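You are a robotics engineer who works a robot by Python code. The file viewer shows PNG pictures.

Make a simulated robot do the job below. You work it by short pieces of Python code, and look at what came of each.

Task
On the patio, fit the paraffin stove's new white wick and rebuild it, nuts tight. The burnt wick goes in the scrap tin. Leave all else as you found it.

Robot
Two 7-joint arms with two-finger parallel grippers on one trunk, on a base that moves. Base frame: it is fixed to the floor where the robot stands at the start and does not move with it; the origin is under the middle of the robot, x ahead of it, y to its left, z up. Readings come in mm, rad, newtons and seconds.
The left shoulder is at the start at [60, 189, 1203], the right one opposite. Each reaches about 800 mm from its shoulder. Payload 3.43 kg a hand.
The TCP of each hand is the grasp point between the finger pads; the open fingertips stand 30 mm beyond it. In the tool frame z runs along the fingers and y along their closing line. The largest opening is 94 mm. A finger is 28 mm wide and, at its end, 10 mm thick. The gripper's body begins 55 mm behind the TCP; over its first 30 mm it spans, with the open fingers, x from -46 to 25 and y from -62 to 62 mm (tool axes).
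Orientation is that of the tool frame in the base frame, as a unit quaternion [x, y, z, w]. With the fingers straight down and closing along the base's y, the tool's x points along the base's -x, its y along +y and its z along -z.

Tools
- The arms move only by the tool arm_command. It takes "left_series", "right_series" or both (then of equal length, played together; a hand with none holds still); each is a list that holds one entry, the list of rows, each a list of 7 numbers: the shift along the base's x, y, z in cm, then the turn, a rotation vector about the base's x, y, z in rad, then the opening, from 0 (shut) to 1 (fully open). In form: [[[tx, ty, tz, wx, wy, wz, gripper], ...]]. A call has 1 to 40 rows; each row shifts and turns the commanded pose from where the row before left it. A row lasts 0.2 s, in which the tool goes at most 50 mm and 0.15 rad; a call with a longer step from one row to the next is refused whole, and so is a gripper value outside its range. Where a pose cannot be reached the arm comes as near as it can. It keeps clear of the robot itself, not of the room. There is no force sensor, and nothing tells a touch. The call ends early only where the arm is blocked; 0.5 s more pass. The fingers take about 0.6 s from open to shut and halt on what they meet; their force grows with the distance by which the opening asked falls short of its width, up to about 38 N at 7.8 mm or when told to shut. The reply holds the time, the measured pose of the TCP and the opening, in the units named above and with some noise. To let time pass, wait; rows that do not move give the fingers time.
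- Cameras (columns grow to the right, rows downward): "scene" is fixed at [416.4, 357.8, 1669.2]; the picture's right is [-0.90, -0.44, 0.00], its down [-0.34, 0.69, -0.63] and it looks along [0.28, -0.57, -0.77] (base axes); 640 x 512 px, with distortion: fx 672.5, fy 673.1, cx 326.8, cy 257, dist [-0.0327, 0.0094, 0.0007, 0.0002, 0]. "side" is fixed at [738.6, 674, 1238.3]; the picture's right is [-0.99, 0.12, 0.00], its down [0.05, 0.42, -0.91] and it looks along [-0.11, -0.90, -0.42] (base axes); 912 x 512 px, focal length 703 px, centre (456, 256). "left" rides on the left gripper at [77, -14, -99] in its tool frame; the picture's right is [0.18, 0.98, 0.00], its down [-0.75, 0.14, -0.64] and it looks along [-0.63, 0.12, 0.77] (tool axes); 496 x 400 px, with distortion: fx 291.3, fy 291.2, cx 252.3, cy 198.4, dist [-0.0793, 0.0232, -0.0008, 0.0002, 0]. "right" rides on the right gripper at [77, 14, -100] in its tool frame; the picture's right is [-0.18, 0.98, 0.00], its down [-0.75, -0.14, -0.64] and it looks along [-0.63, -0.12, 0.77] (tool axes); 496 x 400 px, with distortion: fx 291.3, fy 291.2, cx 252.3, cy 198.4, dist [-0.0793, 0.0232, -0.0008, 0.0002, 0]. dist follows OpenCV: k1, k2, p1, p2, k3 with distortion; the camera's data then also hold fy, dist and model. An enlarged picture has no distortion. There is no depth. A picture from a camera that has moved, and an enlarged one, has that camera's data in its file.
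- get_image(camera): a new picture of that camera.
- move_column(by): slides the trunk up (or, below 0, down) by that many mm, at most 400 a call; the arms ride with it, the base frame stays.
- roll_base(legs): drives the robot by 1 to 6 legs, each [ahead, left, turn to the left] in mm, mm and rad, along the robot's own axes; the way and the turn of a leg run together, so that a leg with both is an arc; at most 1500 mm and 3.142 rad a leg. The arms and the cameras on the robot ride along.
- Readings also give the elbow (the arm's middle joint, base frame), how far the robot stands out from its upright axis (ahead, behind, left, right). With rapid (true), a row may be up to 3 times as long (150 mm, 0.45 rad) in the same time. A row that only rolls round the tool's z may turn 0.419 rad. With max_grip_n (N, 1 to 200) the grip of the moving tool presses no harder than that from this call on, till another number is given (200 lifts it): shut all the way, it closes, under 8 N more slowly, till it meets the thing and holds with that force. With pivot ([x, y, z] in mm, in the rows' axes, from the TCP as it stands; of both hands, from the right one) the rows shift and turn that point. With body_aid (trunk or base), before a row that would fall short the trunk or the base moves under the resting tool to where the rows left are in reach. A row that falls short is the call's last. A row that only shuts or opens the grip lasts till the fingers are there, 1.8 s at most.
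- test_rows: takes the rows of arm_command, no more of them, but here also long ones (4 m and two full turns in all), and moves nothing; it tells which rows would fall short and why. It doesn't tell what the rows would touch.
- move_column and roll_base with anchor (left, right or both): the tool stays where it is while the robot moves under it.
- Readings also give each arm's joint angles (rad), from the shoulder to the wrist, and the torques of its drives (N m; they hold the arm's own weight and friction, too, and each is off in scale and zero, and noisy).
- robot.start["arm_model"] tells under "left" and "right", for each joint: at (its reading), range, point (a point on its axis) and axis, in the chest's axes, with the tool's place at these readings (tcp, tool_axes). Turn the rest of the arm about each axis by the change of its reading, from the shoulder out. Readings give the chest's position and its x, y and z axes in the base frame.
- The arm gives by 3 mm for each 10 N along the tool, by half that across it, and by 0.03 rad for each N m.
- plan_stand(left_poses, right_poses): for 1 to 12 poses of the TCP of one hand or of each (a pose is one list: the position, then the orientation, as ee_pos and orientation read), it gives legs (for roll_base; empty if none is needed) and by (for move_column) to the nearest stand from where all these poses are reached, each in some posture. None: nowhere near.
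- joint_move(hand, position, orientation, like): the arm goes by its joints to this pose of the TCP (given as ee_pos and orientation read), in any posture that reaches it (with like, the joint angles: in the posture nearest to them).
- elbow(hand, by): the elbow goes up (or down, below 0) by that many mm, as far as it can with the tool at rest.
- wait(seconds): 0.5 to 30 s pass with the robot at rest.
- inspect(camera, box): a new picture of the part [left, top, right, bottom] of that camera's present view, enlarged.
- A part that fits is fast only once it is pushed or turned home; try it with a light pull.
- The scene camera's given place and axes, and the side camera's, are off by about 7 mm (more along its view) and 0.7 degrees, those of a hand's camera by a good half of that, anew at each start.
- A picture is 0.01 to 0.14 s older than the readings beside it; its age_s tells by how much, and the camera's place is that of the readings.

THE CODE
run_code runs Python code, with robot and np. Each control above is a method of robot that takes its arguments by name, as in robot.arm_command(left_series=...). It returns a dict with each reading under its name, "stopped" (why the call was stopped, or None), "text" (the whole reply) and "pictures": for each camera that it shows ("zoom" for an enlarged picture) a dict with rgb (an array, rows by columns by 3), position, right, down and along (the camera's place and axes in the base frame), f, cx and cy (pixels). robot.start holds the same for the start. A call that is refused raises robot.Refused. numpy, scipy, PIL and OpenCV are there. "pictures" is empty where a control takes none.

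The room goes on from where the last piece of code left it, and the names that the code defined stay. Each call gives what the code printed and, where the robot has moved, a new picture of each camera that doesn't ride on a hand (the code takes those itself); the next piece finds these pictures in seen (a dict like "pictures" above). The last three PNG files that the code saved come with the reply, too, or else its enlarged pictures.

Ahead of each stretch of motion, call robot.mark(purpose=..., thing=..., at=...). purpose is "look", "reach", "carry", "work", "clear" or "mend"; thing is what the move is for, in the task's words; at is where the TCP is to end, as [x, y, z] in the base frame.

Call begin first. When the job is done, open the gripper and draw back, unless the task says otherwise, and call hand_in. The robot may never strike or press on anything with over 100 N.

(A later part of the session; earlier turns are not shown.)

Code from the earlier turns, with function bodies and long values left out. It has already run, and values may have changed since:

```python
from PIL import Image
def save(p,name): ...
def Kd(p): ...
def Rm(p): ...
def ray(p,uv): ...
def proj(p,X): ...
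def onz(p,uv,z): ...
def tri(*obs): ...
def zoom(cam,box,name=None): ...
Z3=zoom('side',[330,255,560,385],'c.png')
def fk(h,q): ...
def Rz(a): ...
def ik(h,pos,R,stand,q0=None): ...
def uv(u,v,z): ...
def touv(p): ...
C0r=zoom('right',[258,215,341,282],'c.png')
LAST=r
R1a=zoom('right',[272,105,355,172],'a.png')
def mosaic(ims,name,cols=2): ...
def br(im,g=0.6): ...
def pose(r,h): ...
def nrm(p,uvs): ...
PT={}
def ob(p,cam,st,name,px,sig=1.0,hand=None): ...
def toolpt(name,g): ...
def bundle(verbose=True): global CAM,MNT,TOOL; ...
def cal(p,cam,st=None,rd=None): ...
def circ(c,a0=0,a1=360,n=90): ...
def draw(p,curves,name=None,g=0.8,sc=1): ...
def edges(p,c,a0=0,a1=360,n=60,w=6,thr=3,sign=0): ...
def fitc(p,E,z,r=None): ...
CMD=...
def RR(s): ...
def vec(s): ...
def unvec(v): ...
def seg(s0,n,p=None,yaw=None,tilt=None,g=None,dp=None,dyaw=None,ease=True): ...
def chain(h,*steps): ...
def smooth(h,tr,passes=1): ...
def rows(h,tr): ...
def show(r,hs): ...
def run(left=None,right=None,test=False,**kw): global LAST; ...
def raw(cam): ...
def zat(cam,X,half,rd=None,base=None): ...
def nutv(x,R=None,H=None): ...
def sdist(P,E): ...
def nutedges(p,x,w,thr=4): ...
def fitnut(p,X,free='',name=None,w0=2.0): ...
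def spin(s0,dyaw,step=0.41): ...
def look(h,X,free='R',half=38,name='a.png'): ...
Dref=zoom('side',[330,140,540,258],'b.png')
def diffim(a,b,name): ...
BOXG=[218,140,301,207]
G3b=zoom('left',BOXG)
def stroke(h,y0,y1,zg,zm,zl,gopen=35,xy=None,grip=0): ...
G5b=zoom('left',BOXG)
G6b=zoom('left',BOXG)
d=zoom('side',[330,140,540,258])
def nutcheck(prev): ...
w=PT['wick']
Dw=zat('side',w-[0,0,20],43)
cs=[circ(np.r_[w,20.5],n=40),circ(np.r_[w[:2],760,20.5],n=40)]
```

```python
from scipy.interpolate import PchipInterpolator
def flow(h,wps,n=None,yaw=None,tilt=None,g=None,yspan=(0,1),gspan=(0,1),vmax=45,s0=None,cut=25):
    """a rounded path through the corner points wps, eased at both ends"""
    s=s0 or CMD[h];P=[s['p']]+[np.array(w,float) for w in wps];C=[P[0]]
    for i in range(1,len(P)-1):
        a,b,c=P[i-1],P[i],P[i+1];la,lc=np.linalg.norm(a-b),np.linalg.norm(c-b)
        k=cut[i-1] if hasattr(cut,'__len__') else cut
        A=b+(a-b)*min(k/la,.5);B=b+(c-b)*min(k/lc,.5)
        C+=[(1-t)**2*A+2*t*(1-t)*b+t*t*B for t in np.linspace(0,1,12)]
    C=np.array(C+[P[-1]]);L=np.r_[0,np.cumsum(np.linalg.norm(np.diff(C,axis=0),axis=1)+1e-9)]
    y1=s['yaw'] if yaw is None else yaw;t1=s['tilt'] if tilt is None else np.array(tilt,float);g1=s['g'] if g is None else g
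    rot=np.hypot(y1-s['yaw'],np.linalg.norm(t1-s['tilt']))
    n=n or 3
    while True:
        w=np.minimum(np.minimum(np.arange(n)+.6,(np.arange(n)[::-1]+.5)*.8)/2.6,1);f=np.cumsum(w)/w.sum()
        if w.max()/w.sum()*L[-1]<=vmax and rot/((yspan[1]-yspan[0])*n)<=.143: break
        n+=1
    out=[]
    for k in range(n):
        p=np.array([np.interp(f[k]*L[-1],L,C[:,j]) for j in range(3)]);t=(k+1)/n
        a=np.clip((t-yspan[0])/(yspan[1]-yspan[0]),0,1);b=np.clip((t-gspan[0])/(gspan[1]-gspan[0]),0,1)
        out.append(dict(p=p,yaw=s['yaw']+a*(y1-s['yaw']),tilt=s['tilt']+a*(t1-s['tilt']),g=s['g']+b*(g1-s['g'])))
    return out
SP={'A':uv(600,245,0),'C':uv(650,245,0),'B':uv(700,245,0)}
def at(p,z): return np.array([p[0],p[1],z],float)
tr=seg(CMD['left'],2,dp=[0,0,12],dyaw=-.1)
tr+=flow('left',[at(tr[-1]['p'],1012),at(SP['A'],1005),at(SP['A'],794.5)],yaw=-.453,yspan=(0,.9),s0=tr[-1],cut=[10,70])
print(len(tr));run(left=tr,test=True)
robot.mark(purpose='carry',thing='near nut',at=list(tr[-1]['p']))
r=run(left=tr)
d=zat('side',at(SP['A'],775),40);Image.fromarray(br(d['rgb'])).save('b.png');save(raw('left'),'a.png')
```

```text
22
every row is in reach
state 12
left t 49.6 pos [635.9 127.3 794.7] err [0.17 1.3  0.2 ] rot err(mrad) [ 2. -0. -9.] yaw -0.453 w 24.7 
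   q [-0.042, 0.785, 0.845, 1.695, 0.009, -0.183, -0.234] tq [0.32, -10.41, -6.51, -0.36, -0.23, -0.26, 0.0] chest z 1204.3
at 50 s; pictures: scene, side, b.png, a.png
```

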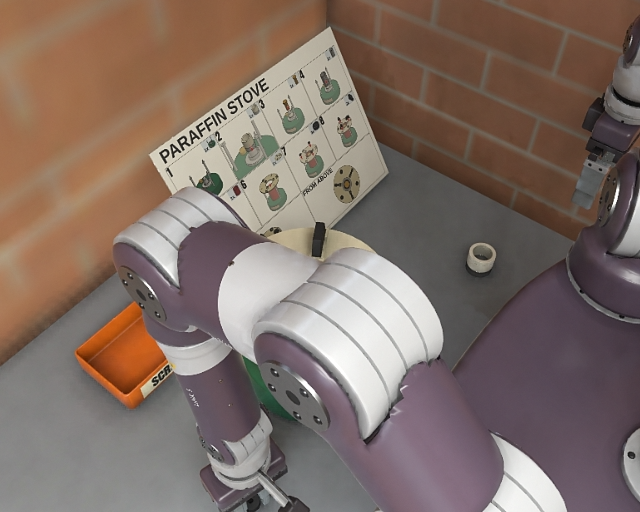

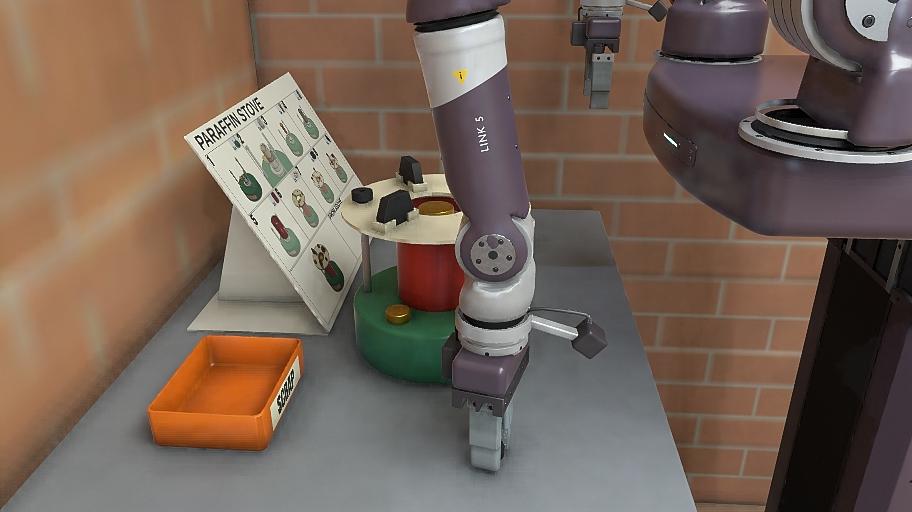

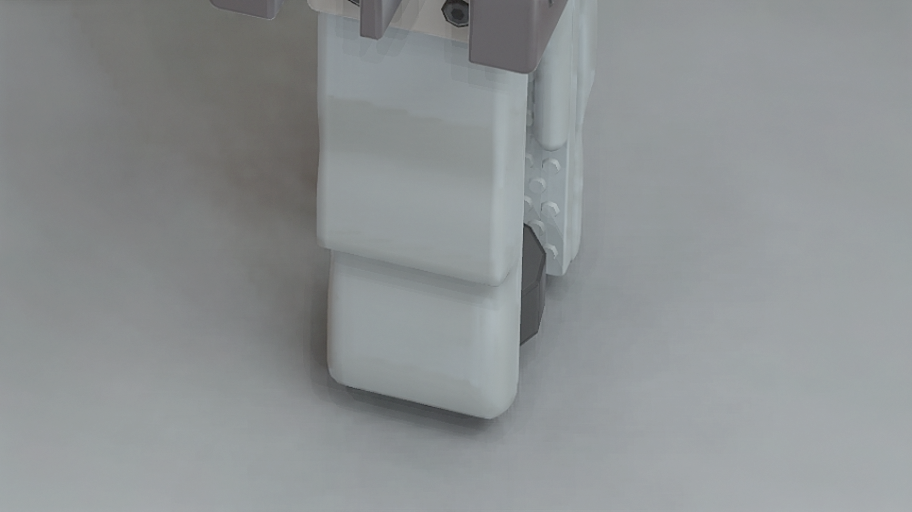

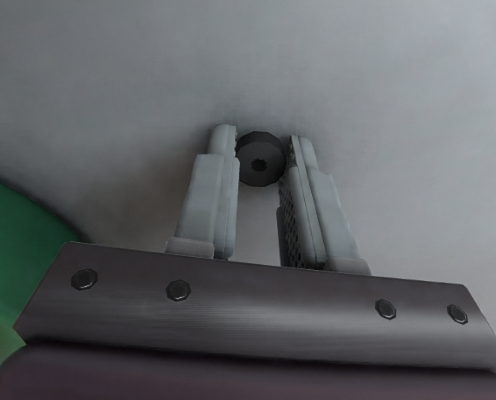

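```python
g0=zoom('left',BOXG)
robot.mark(purpose='clear',thing='near nut',at=list(CMD['left']['p']))
r=run(left=chain('left',dict(n=1,g=42)))
g1=zoom('left',BOXG);mosaic([br(g0['rgb'],.5),br(g1['rgb'],.5)],'b.png')
p,pc,x=look('left',at(SP['A'],774),name='c.png');NUTT={'A':(x.copy(),dict(CMD['left']),LAST)}
```

```text
state 13
left t 50.3 pos [635.9 127.6 794.4] err [ 0.17  1.6  -0.1 ] rot err(mrad) [ 2. -0. -9.] yaw -0.453 w 42.2 
   q [-0.042, 0.787, 0.845, 1.693, 0.009, -0.185, -0.236] tq [0.34, -10.23, -6.36, -0.16, -0.18, -0.24, -0.07] chest z 1204.3
nut [634.78 127.88 774.     0.44] {'R': np.float64(12.95), 'H': np.float64(10.0), 'res': 0.014, 'n': 177, 'deg': np.float64(25.2)} rel to TCP (base axes) [ -1.12   0.28 -20.4 ] tool axes [ 1.12 -0.29 20.4 ]
at 50 s; pictures: scene, side, b.png, c.png
```

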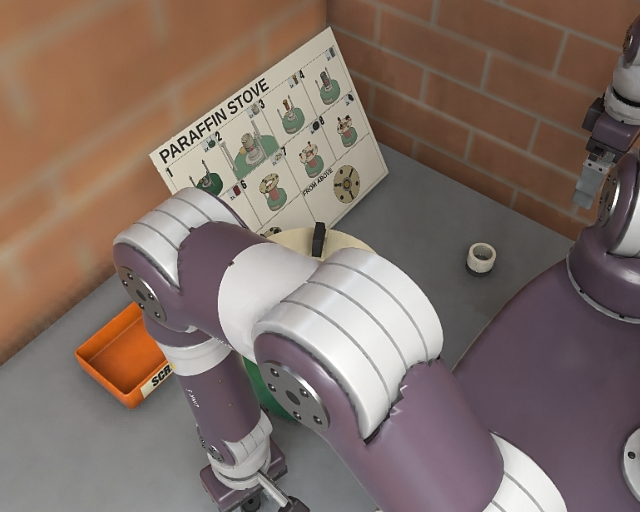

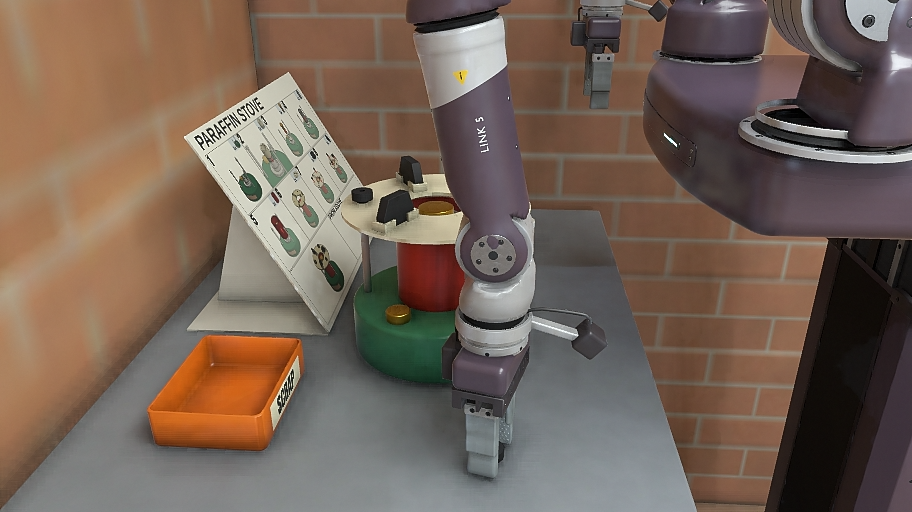

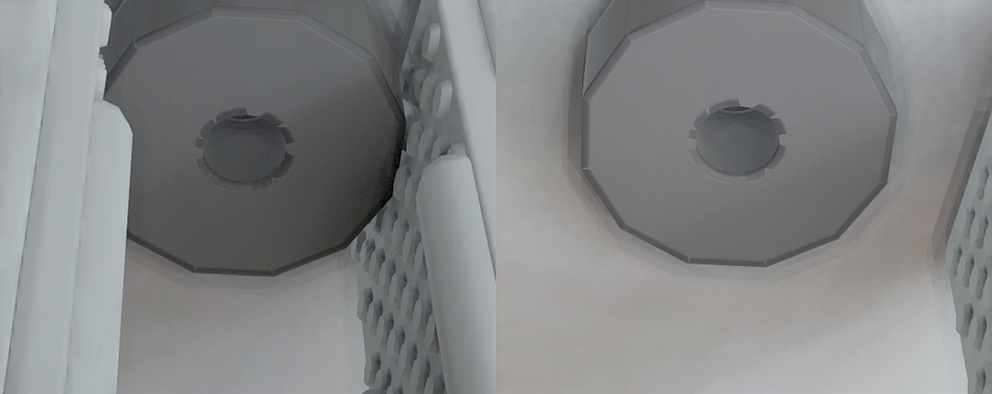

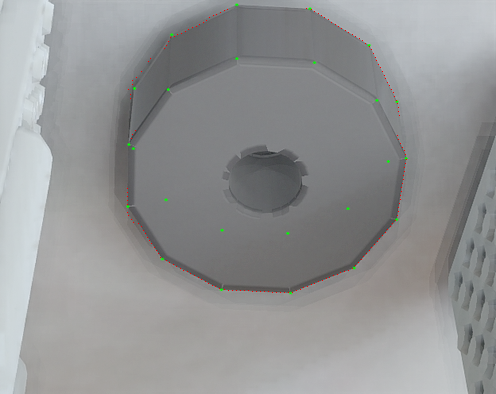

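```python
nC=PT['nutC']+[-.8,.2,0]
tr=seg(CMD['left'],1,dp=[0,0,18])
tr+=flow('left',[at(SP['A'],1040),at(nC,1035),at(nC,1001)],yaw=-3.595,s0=tr[-1],cut=[70,25])
print(len(tr));run(left=tr,test=True)
robot.mark(purpose='reach',thing='right-hand nut',at=list(at(nC,980.5)))
r=run(left=tr)
p,pc,x=look('left',at(nC,961.5));save(raw('left'),'b.png')
d=zoom('side',[330,140,540,258]);diffim(Dref,d,'c.png')
```

```text
23
every row is in reach
state 14
left t 55.4 pos [ 607.8 -172.3 1001.5] err [ 0.92 -0.27  0.5 ] rot err(mrad) [ -1.   2. -13.] yaw -3.595 w 42.2 
   q [-0.826, 0.606, 0.309, 1.627, 0.002, 0.602, -2.588] tq [1.06, -12.39, -10.09, -4.08, -0.11, -0.34, -0.04] chest z 1209.5
nut [ 607.12 -172.92  961.5     0.33] {'R': np.float64(13.03), 'H': np.float64(10.0), 'res': 0.048, 'n': 185, 'deg': np.float64(18.8)} rel to TCP (base axes) [ -0.68  -0.62 -40.  ] tool axes [-0.27  0.76 40.  ]
at 55 s; pictures: scene, side, a.png, b.png, c.png
```

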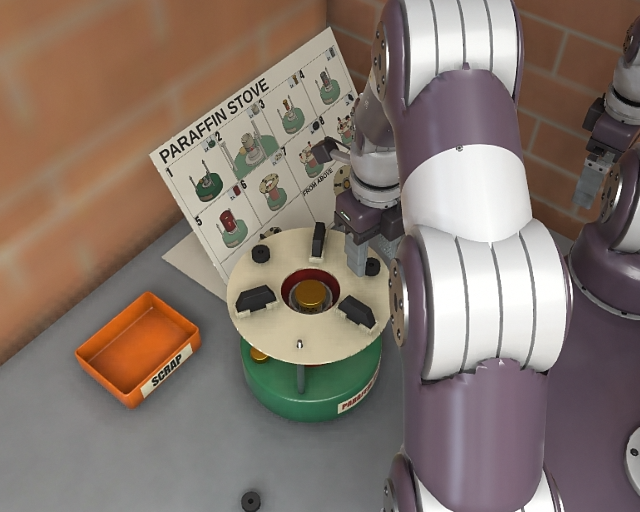

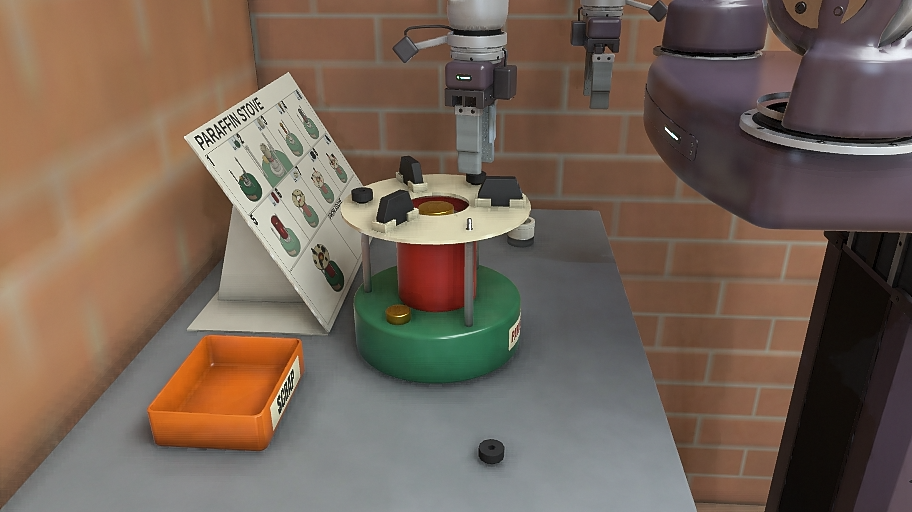

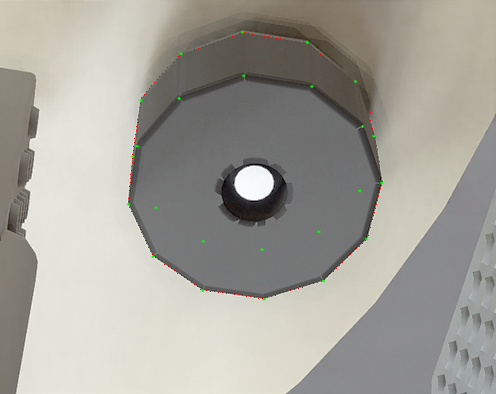

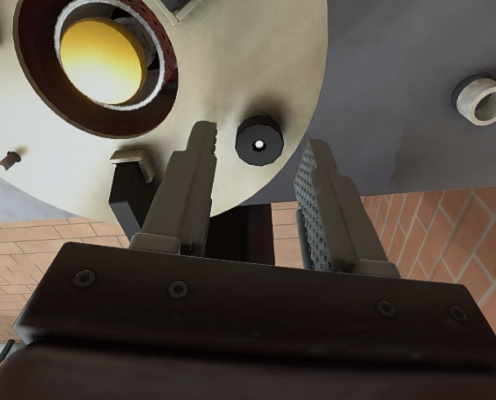

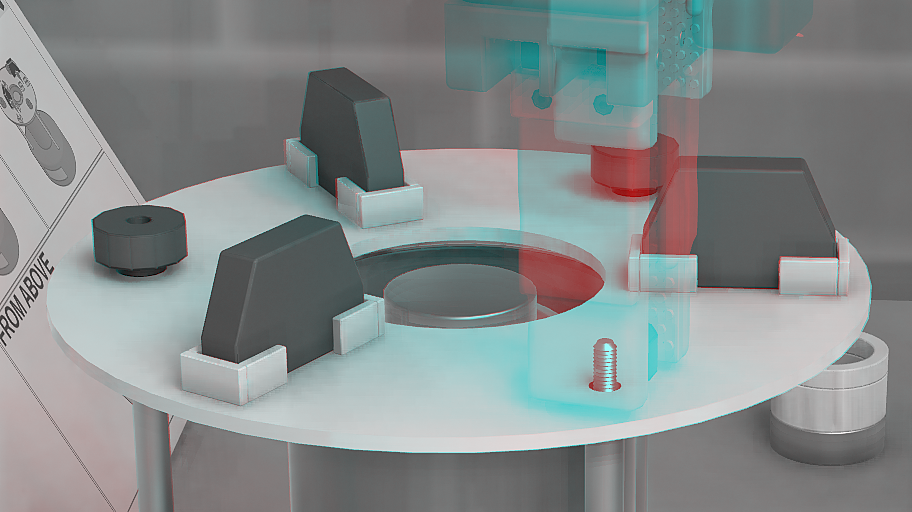

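```python
def first(h,dxy,zg,y1):
    s=CMD[h];p=s['p'][:2]+dxy
    tr=seg(s,3,p=at(p,zg),g=35);tr+=seg(tr[-1],1,g=0)
    t2=seg(tr[-1],3,dyaw=.3,dp=[0,0,.5],ease=False);t2+=spin(t2[-1],y1-.1-t2[-1]['yaw'],.415);t2+=seg(t2[-1],1,yaw=y1,dp=[0,0,.4])
    return tr,t2
t1,t2=first('left',np.array([-.6,-.55]),980.3,1.92)
robot.mark(purpose='work',thing='right-hand nut: unscrew',at=list(t2[-1]['p']))
r=run(left=t1+t2)
def nutcheck(prev,X):
    g=zoom('left',BOXG);mosaic([br(prev['rgb'],.5),br(g['rgb'],.5)],'a.png')
    d=zat('side',X,30);Image.fromarray(br(d['rgb'])).save('b.png')
    d=zoom('side',[330,140,540,258]);diffim(Dref,d,'c.png');return g
Gp=nutcheck(G3b,at(nC,958))
```

```text
state 15
left t 60.6 pos [ 605.8 -171.7  981.7] err [-0.48  0.88  0.5 ] rot err(mrad) [-1. -2. -7.] yaw 1.92 w 23.5 
   q [-0.827, 0.621, 0.375, 1.58, 0.0, 0.565, 2.937] tq [0.39, -12.65, -9.94, -3.64, -0.02, -0.08, 0.1] chest z 1209.5
at 61 s; pictures: scene, side, a.png, b.png, c.png
```

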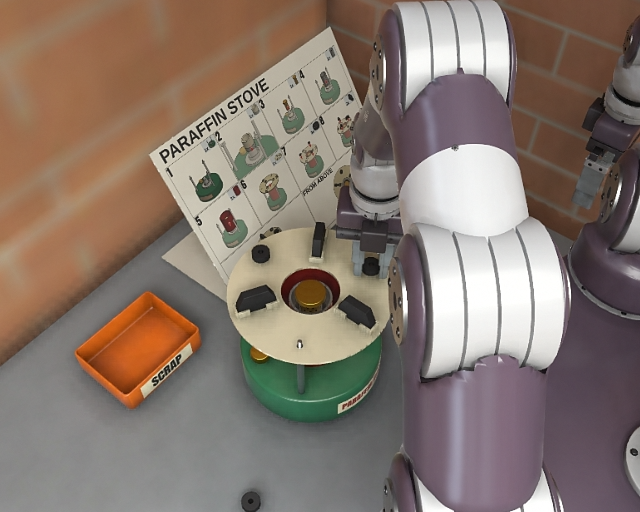

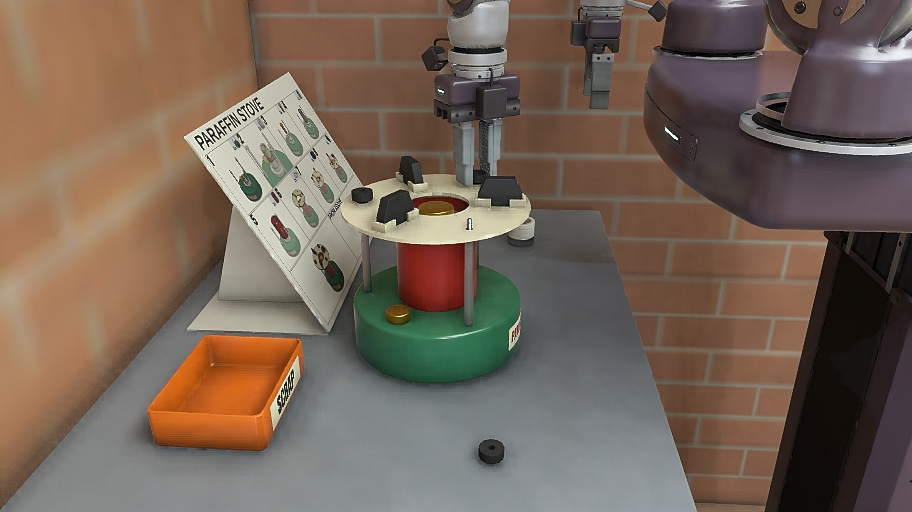

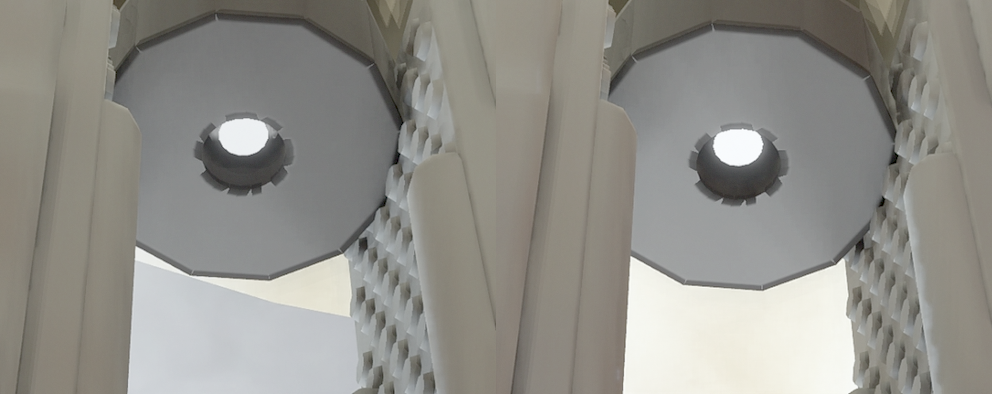

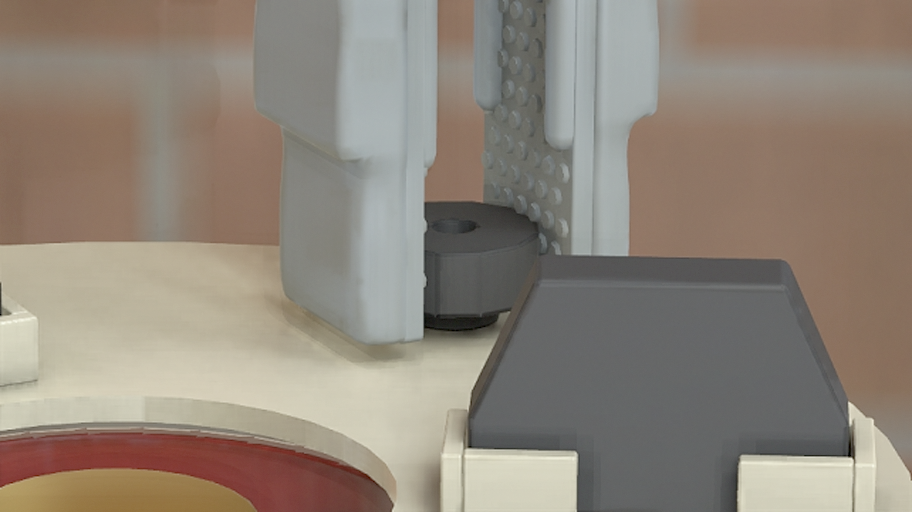

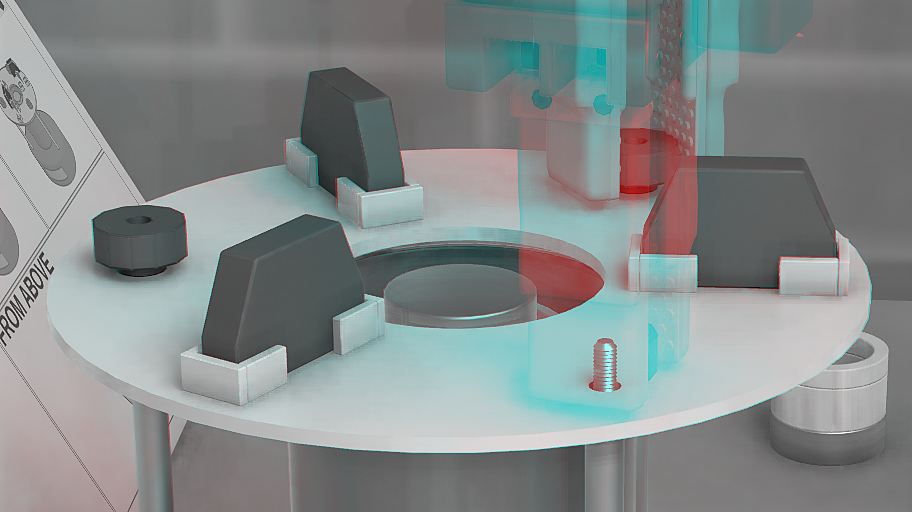

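```python
z=981.2
for k in range(3):
    r=run(left=stroke('left',-3.84,1.92,z,z+.5,z+.92));z+=.92
    if r['stopped']: break
r=run(left=stroke('left',-3.84,-3.84+3.3,z,z+.5,z+3))
Gp=nutcheck(Gp,at(nC,958))
```

```text
state 16
left t 68.3 pos [ 606.6 -172.8  982. ] err [ 0.32 -0.22 -0.12] rot err(mrad) [  3.  -2. -11.] yaw 1.92 w 24.2 
   q [-0.831, 0.586, 0.442, 1.532, -0.007, 0.583, 2.943] tq [-1.56, -12.1, -10.88, -4.31, 0.51, -0.25, -0.05] chest z 1209.5
state 17
left t 76.1 pos [ 606.4 -172.   983.5] err [0.12 0.58 0.46] rot err(mrad) [ 3.  0. -9.] yaw 1.92 w 24.5 
   q [-0.827, 0.565, 0.482, 1.503, -0.002, 0.595, 2.934] tq [-0.07, -12.82, -11.35, -5.35, -0.1, -0.48, -0.05] chest z 1209.5
state 18
left t 83.9 pos [ 607.9 -171.6  983.8] err [ 1.62  0.98 -0.16] rot err(mrad) [ -2.   1. -18.] yaw 1.92 w 23.2 
   q [-0.827, 0.546, 0.506, 1.492, 0.003, 0.593, 2.923] tq [0.01, -11.59, -10.52, -4.12, -0.09, 0.1, 0.0] chest z 1209.5
state 19
left t 90.6 pos [ 605.5 -171.8  986.7] err [-0.78  0.78 -0.26] rot err(mrad) [  2.  -1. -13.] yaw -0.54 w 24.4 
   q [-0.829, 0.564, 0.475, 1.511, -0.002, 0.592, 0.475] tq [0.51, -12.09, -10.81, -4.34, -0.14, -0.19, -0.05] chest z 1211.6
at 91 s; pictures: scene, side, a.png, b.png, c.png
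```

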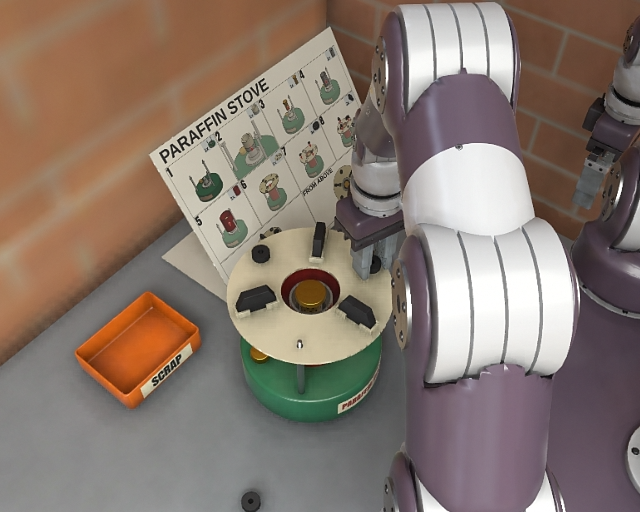

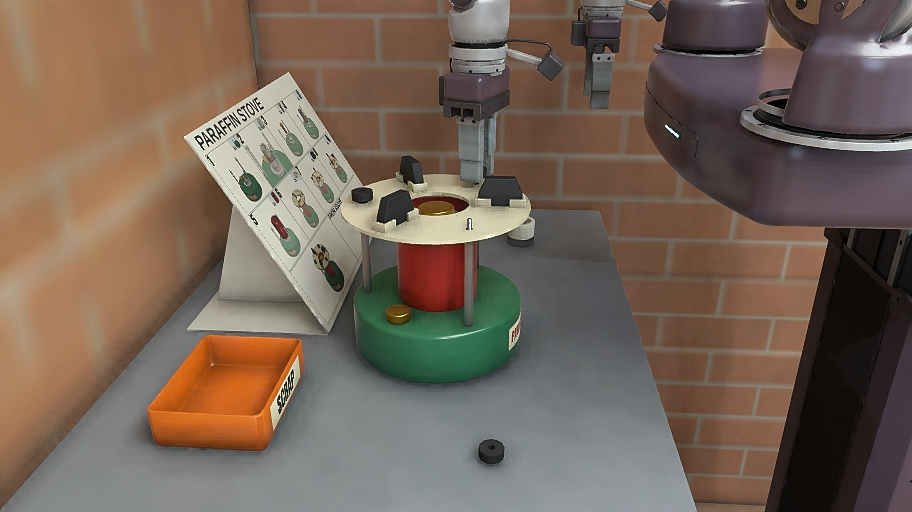

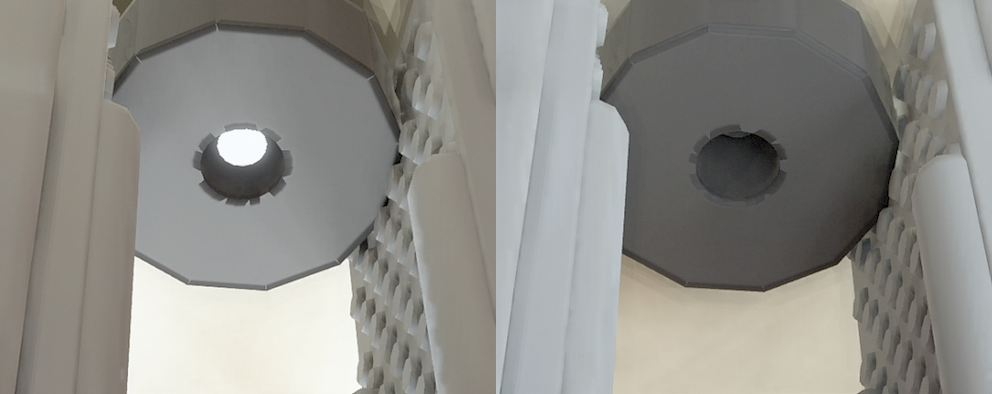

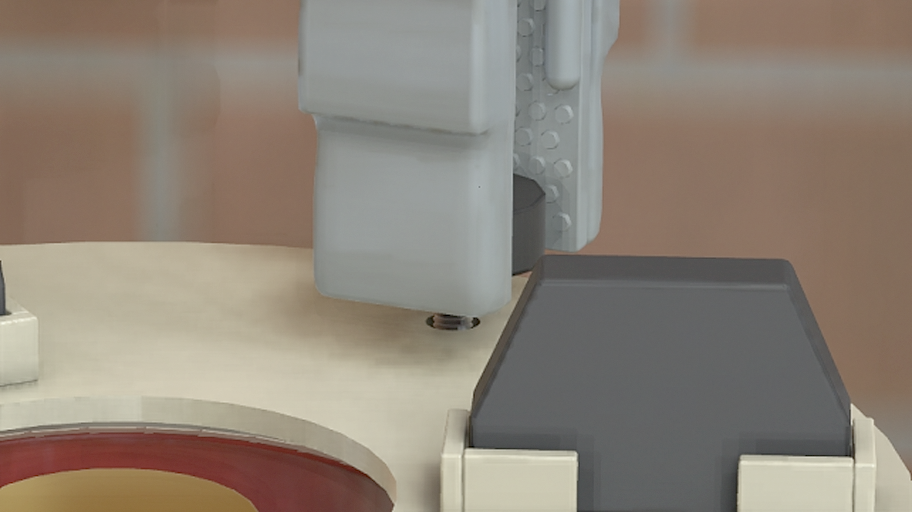

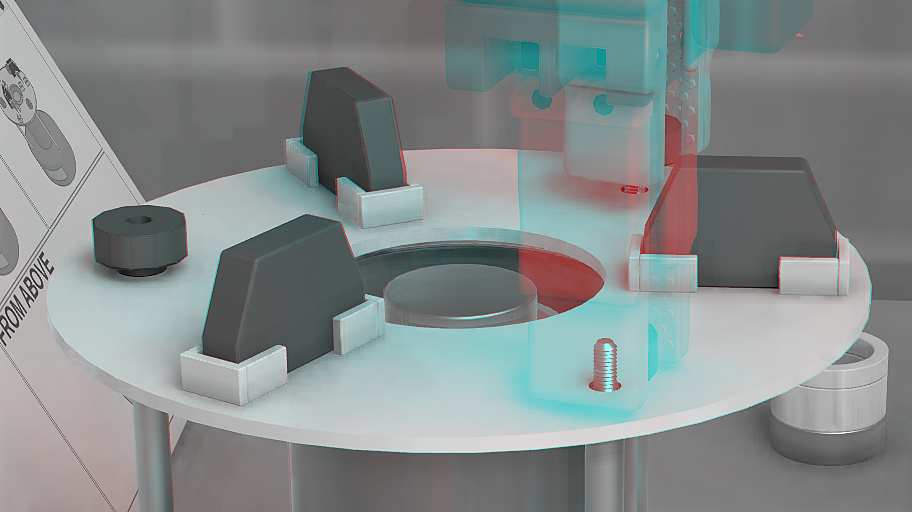

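```python
tr=seg(CMD['left'],1,dp=[0,0,9])
tr+=flow('left',[at(tr[-1]['p'],1036),at(SP['C'],1040),at(SP['C'],793.3)],yaw=-.453,s0=tr[-1],cut=[20,70])
print(len(tr))
robot.mark(purpose='carry',thing='right-hand nut',at=list(tr[-1]['p']))
r=run(left=tr+seg(tr[-1],1))
g0=zoom('left',BOXG)
robot.mark(purpose='clear',thing='right-hand nut',at=list(CMD['left']['p']))
r=run(left=chain('left',dict(n=1,g=42)))
g1=zoom('left',BOXG);mosaic([br(g0['rgb'],.5),br(g1['rgb'],.5)],'b.png')
p,pc,x=look('left',at(SP['C'],773.6),name='c.png');NUTT['C']=(x.copy(),dict(CMD['left']),LAST)
```

```text
17
state 20
left t 94.5 pos [684.8 117.8 793.7] err [-0.01  1.34  0.4 ] rot err(mrad) [  0.   0. -13.] yaw -0.453 w 24.4 
   q [-0.031, 0.7, 1.004, 1.386, 0.007, 0.052, -0.248] tq [0.04, -9.93, -7.63, -1.21, -0.02, -0.07, -0.11] chest z 1199.7
state 21
left t 95.0 pos [684.8 118.1 793.6] err [-0.01  1.64  0.3 ] rot err(mrad) [  0.   0. -13.] yaw -0.453 w 42.3 
   q [-0.03, 0.7, 1.004, 1.386, 0.003, 0.052, -0.246] tq [0.63, -10.58, -7.22, -1.28, -0.08, -0.2, -0.07] chest z 1199.7
nut [685.07 117.44 773.6    0.42] {'R': np.float64(13.07), 'H': np.float64(10.0), 'res': 0.01, 'n': 199, 'deg': np.float64(23.9)} rel to TCP (base axes) [  0.27  -0.66 -20.  ] tool axes [-0.54 -0.47 20.  ]
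at 95 s; pictures: scene, side, b.png, c.png
```

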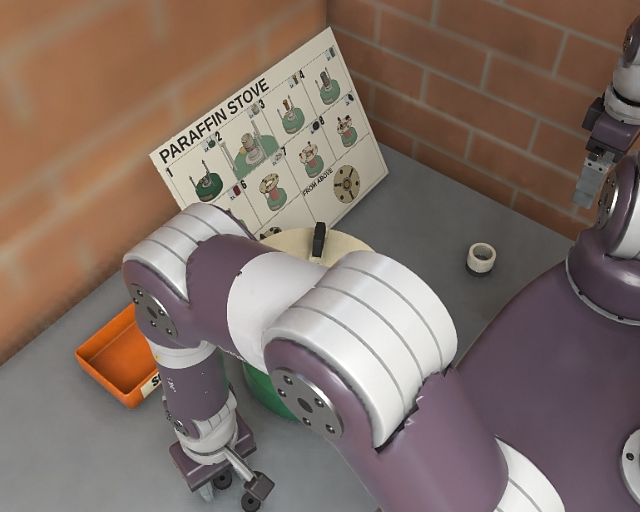

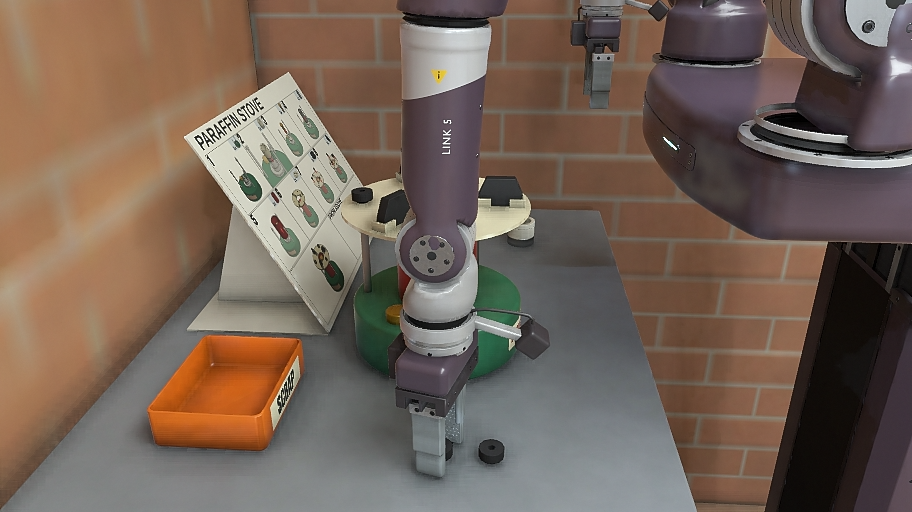

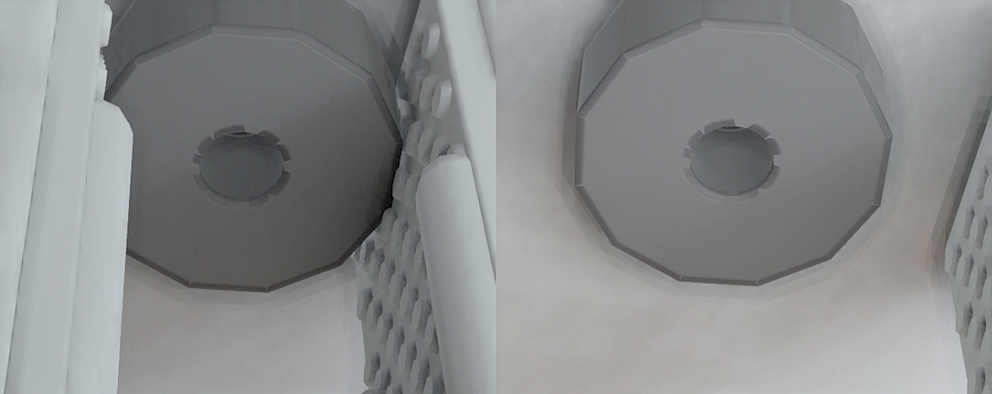

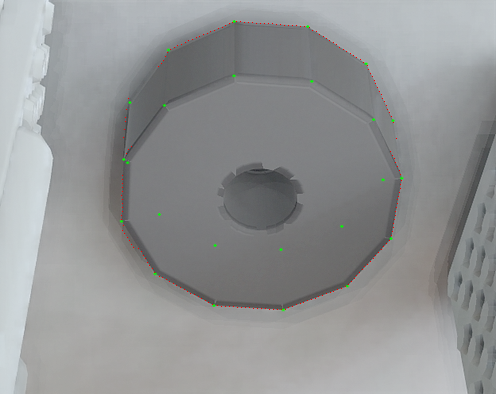

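```python
nB=PT['nutB']+[-.5,-.3,0]
tr=seg(CMD['left'],1,dp=[0,0,18])
tr+=flow('left',[at(SP['C'],1038),at(nB,1027),at(nB,1001)],yaw=-3.595+.01,s0=tr[-1],cut=[70,20])
print(len(tr));run(left=tr,test=True)
robot.mark(purpose='reach',thing='far nut',at=list(at(nB,980.5)))
r=run(left=tr)
p,pc,x=look('left',at(nB,961.5));save(raw('left'),'b.png')
d=zoom('side',[330,140,540,258]);diffim(Dref,d,'c.png')
```

```text
23
every row is in reach
state 22
left t 100.0 pos [ 752.3 -123.3 1000.9] err [ 1.71 -0.1  -0.1 ] rot err(mrad) [ -1.  -4. -23.] yaw -3.585 w 42.3 
   q [-0.51, 0.644, 0.48, 1.197, 0.0, 0.817, -2.901] tq [0.97, -13.6, -11.02, -4.8, -0.03, -0.27, -0.06] chest z 1199.7
nut [ 752.78 -123.45  961.5     0.32] {'R': np.float64(13.01), 'H': np.float64(10.0), 'res': 0.037, 'n': 179, 'deg': np.float64(18.6)} rel to TCP (base axes) [  0.48  -0.15 -39.4 ] tool axes [ 0.34 -0.05 39.4 ]
at 100 s; pictures: scene, side, a.png, b.png, c.png
```

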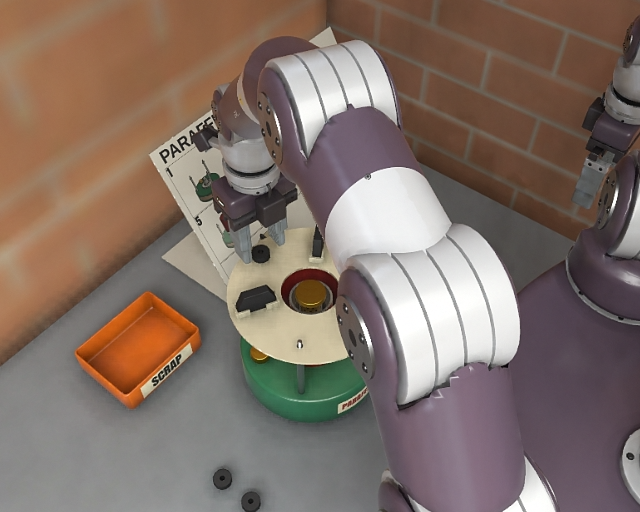

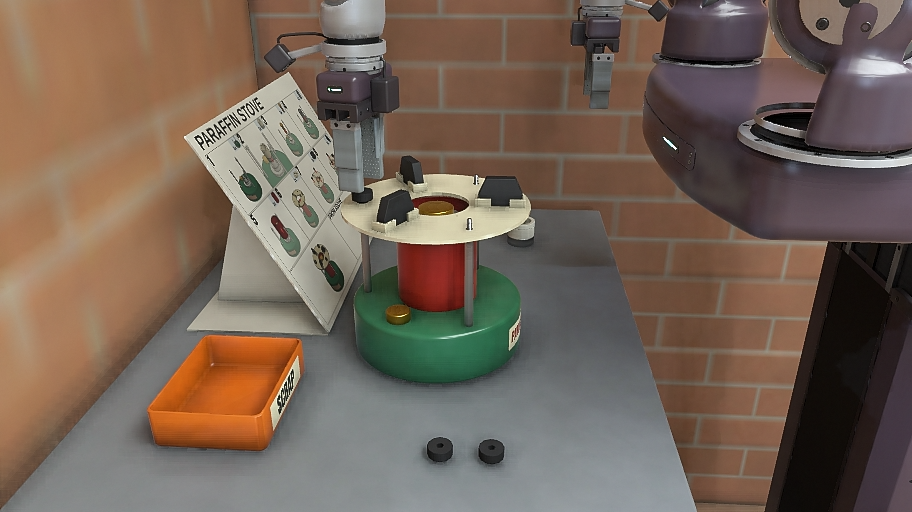

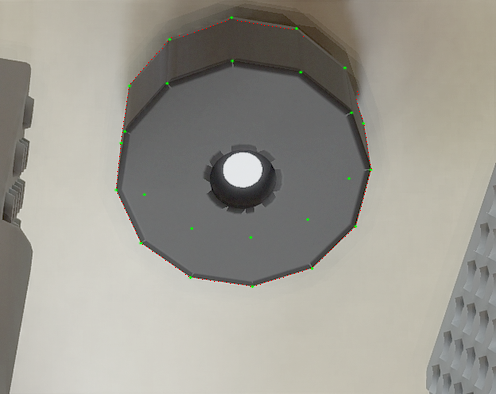

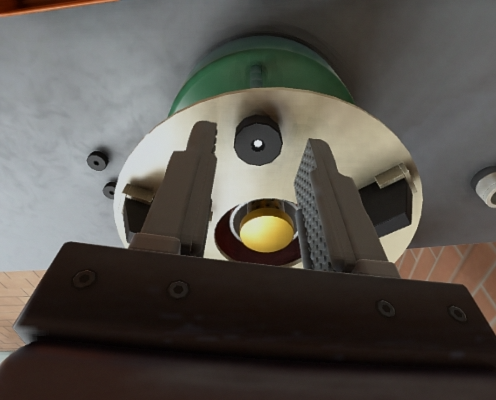

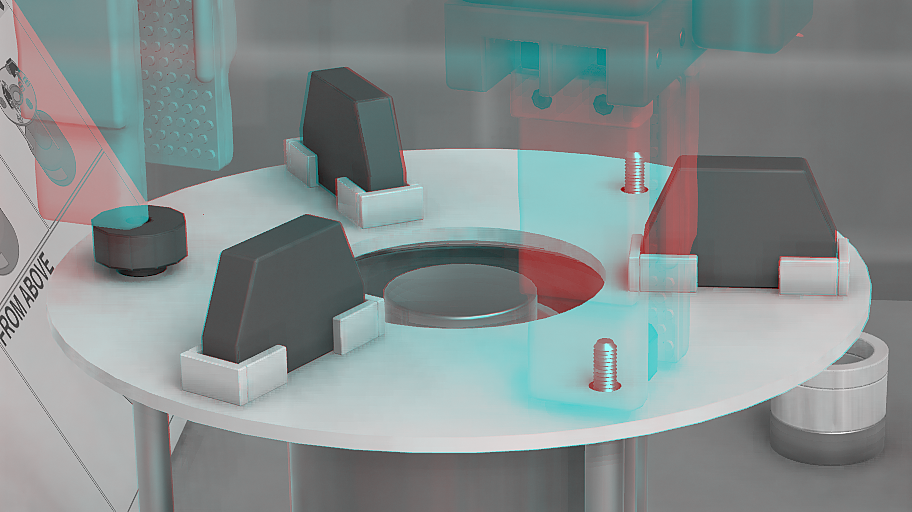

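```python
CMD['left']['yaw']-=.02
t1,t2=first('left',np.array([.3,-.1]),980.8,2.16)
robot.mark(purpose='work',thing='far nut: unscrew',at=list(t2[-1]['p']))
r=run(left=t1+t2)
Gp=nutcheck(G3b,at(nB,958))
```

```text
state 23
left t 105.0 pos [ 750.6 -122.5  982.3] err [-0.29  0.8   0.6 ] rot err(mrad) [ 2. -1.  5.] yaw 2.16 w 23.4 
   q [-0.51, 0.688, 0.478, 1.194, -0.002, 0.784, 2.873] tq [1.43, -13.68, -10.44, -3.71, -0.44, 0.19, -0.05] chest z 1200.0
at 105 s; pictures: scene, side, a.png, b.png, c.png
```

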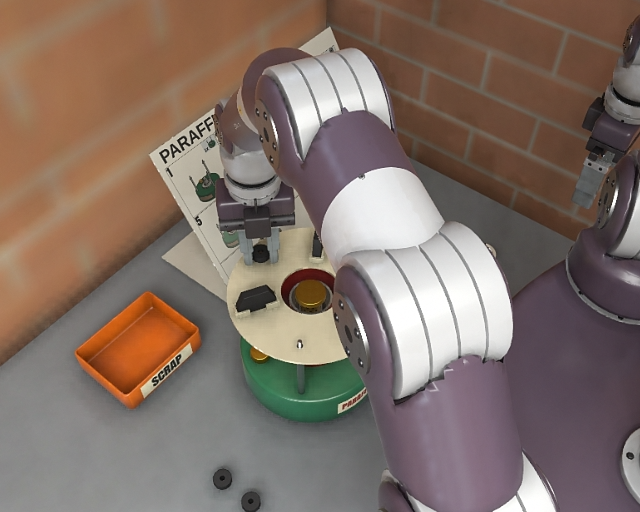

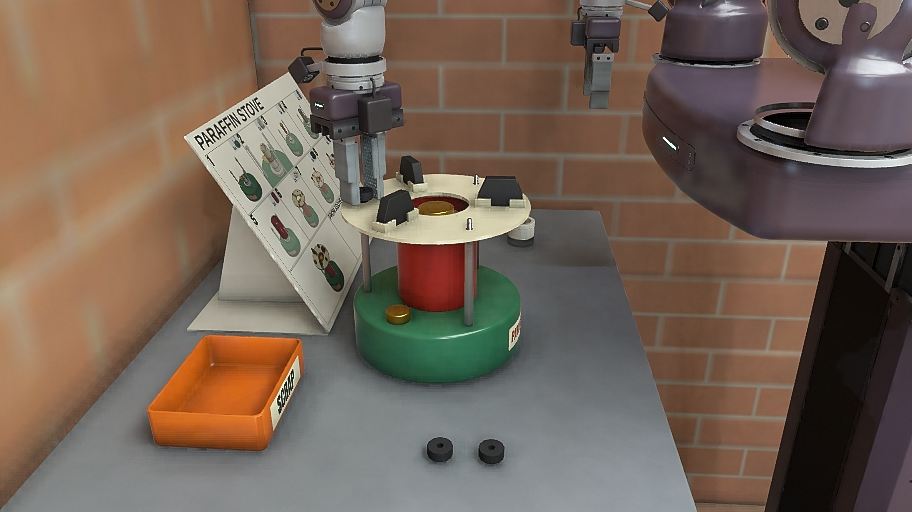

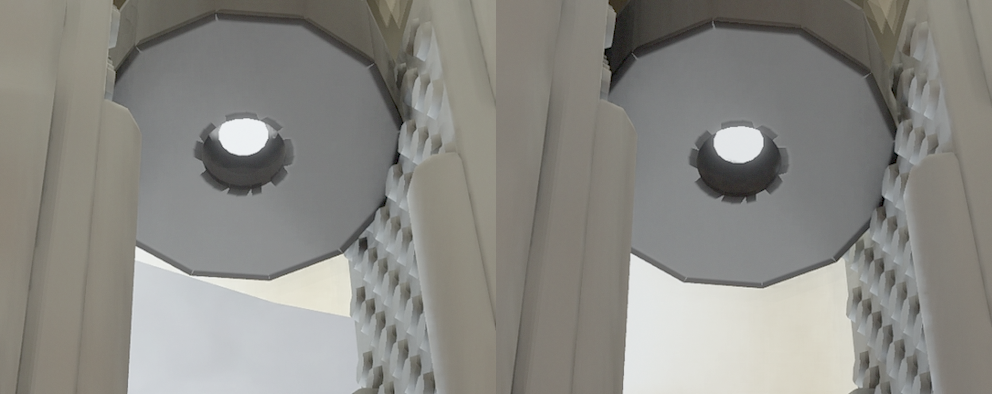

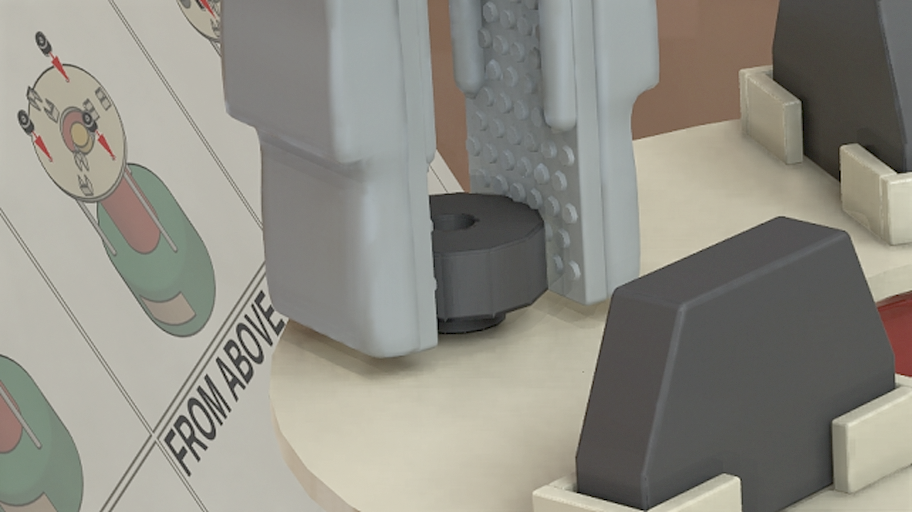

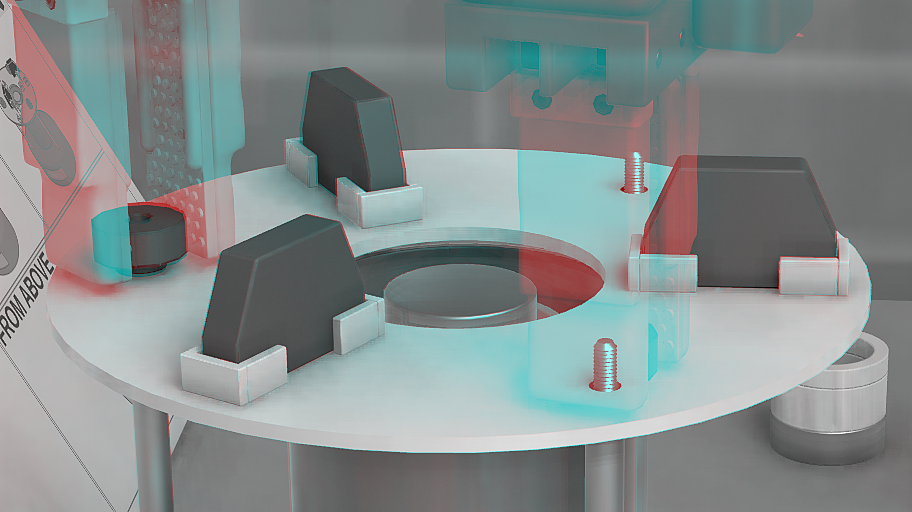

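```python
z=981.7
for k in range(3):
    r=run(left=stroke('left',-3.6,2.16,z,z+.5,z+.92));z+=.92
    if r['stopped']: break
r=run(left=stroke('left',-3.6,-.5,z,z+.5,z+3))
Gp=nutcheck(Gp,at(nB,958))
```

```text
state 24
left t 112.8 pos [ 751.5 -121.4  982. ] err [ 0.61  1.9  -0.62] rot err(mrad) [2. 4. 1.] yaw 2.16 w 24.5 
   q [-0.51, 0.693, 0.456, 1.211, -0.002, 0.782, 2.866] tq [0.44, -14.25, -10.37, -4.24, -0.31, -0.2, -0.05] chest z 1200.0
state 25
left t 120.6 pos [ 751.7 -122.7  983.7] err [0.81 0.6  0.16] rot err(mrad) [-1.  3. -1.] yaw 2.16 w 24.5 
   q [-0.51, 0.696, 0.445, 1.216, 0.002, 0.782, 2.862] tq [0.53, -13.73, -10.73, -4.52, -0.18, -0.13, 0.03] chest z 1200.0
state 26
left t 128.4 pos [ 751.5 -122.4  984. ] err [ 0.61  0.9  -0.46] rot err(mrad) [ 4.  3. -4.] yaw 2.16 w 23.2 
   q [-0.51, 0.7, 0.438, 1.223, 0.0, 0.784, 2.862] tq [0.49, -14.21, -10.69, -4.07, -0.17, -0.26, -0.08] chest z 1200.0
state 27
left t 134.8 pos [ 751.8 -122.3  986.7] err [ 0.91  1.   -0.76] rot err(mrad) [-3. -5. -1.] yaw -0.5 w 24.7 
   q [-0.51, 0.693, 0.436, 1.229, -0.002, 0.778, 0.208] tq [0.5, -14.16, -10.29, -3.78, -0.2, 0.32, -0.13] chest z 1200.0
at 135 s; pictures: scene, side, a.png, b.png, c.png
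```

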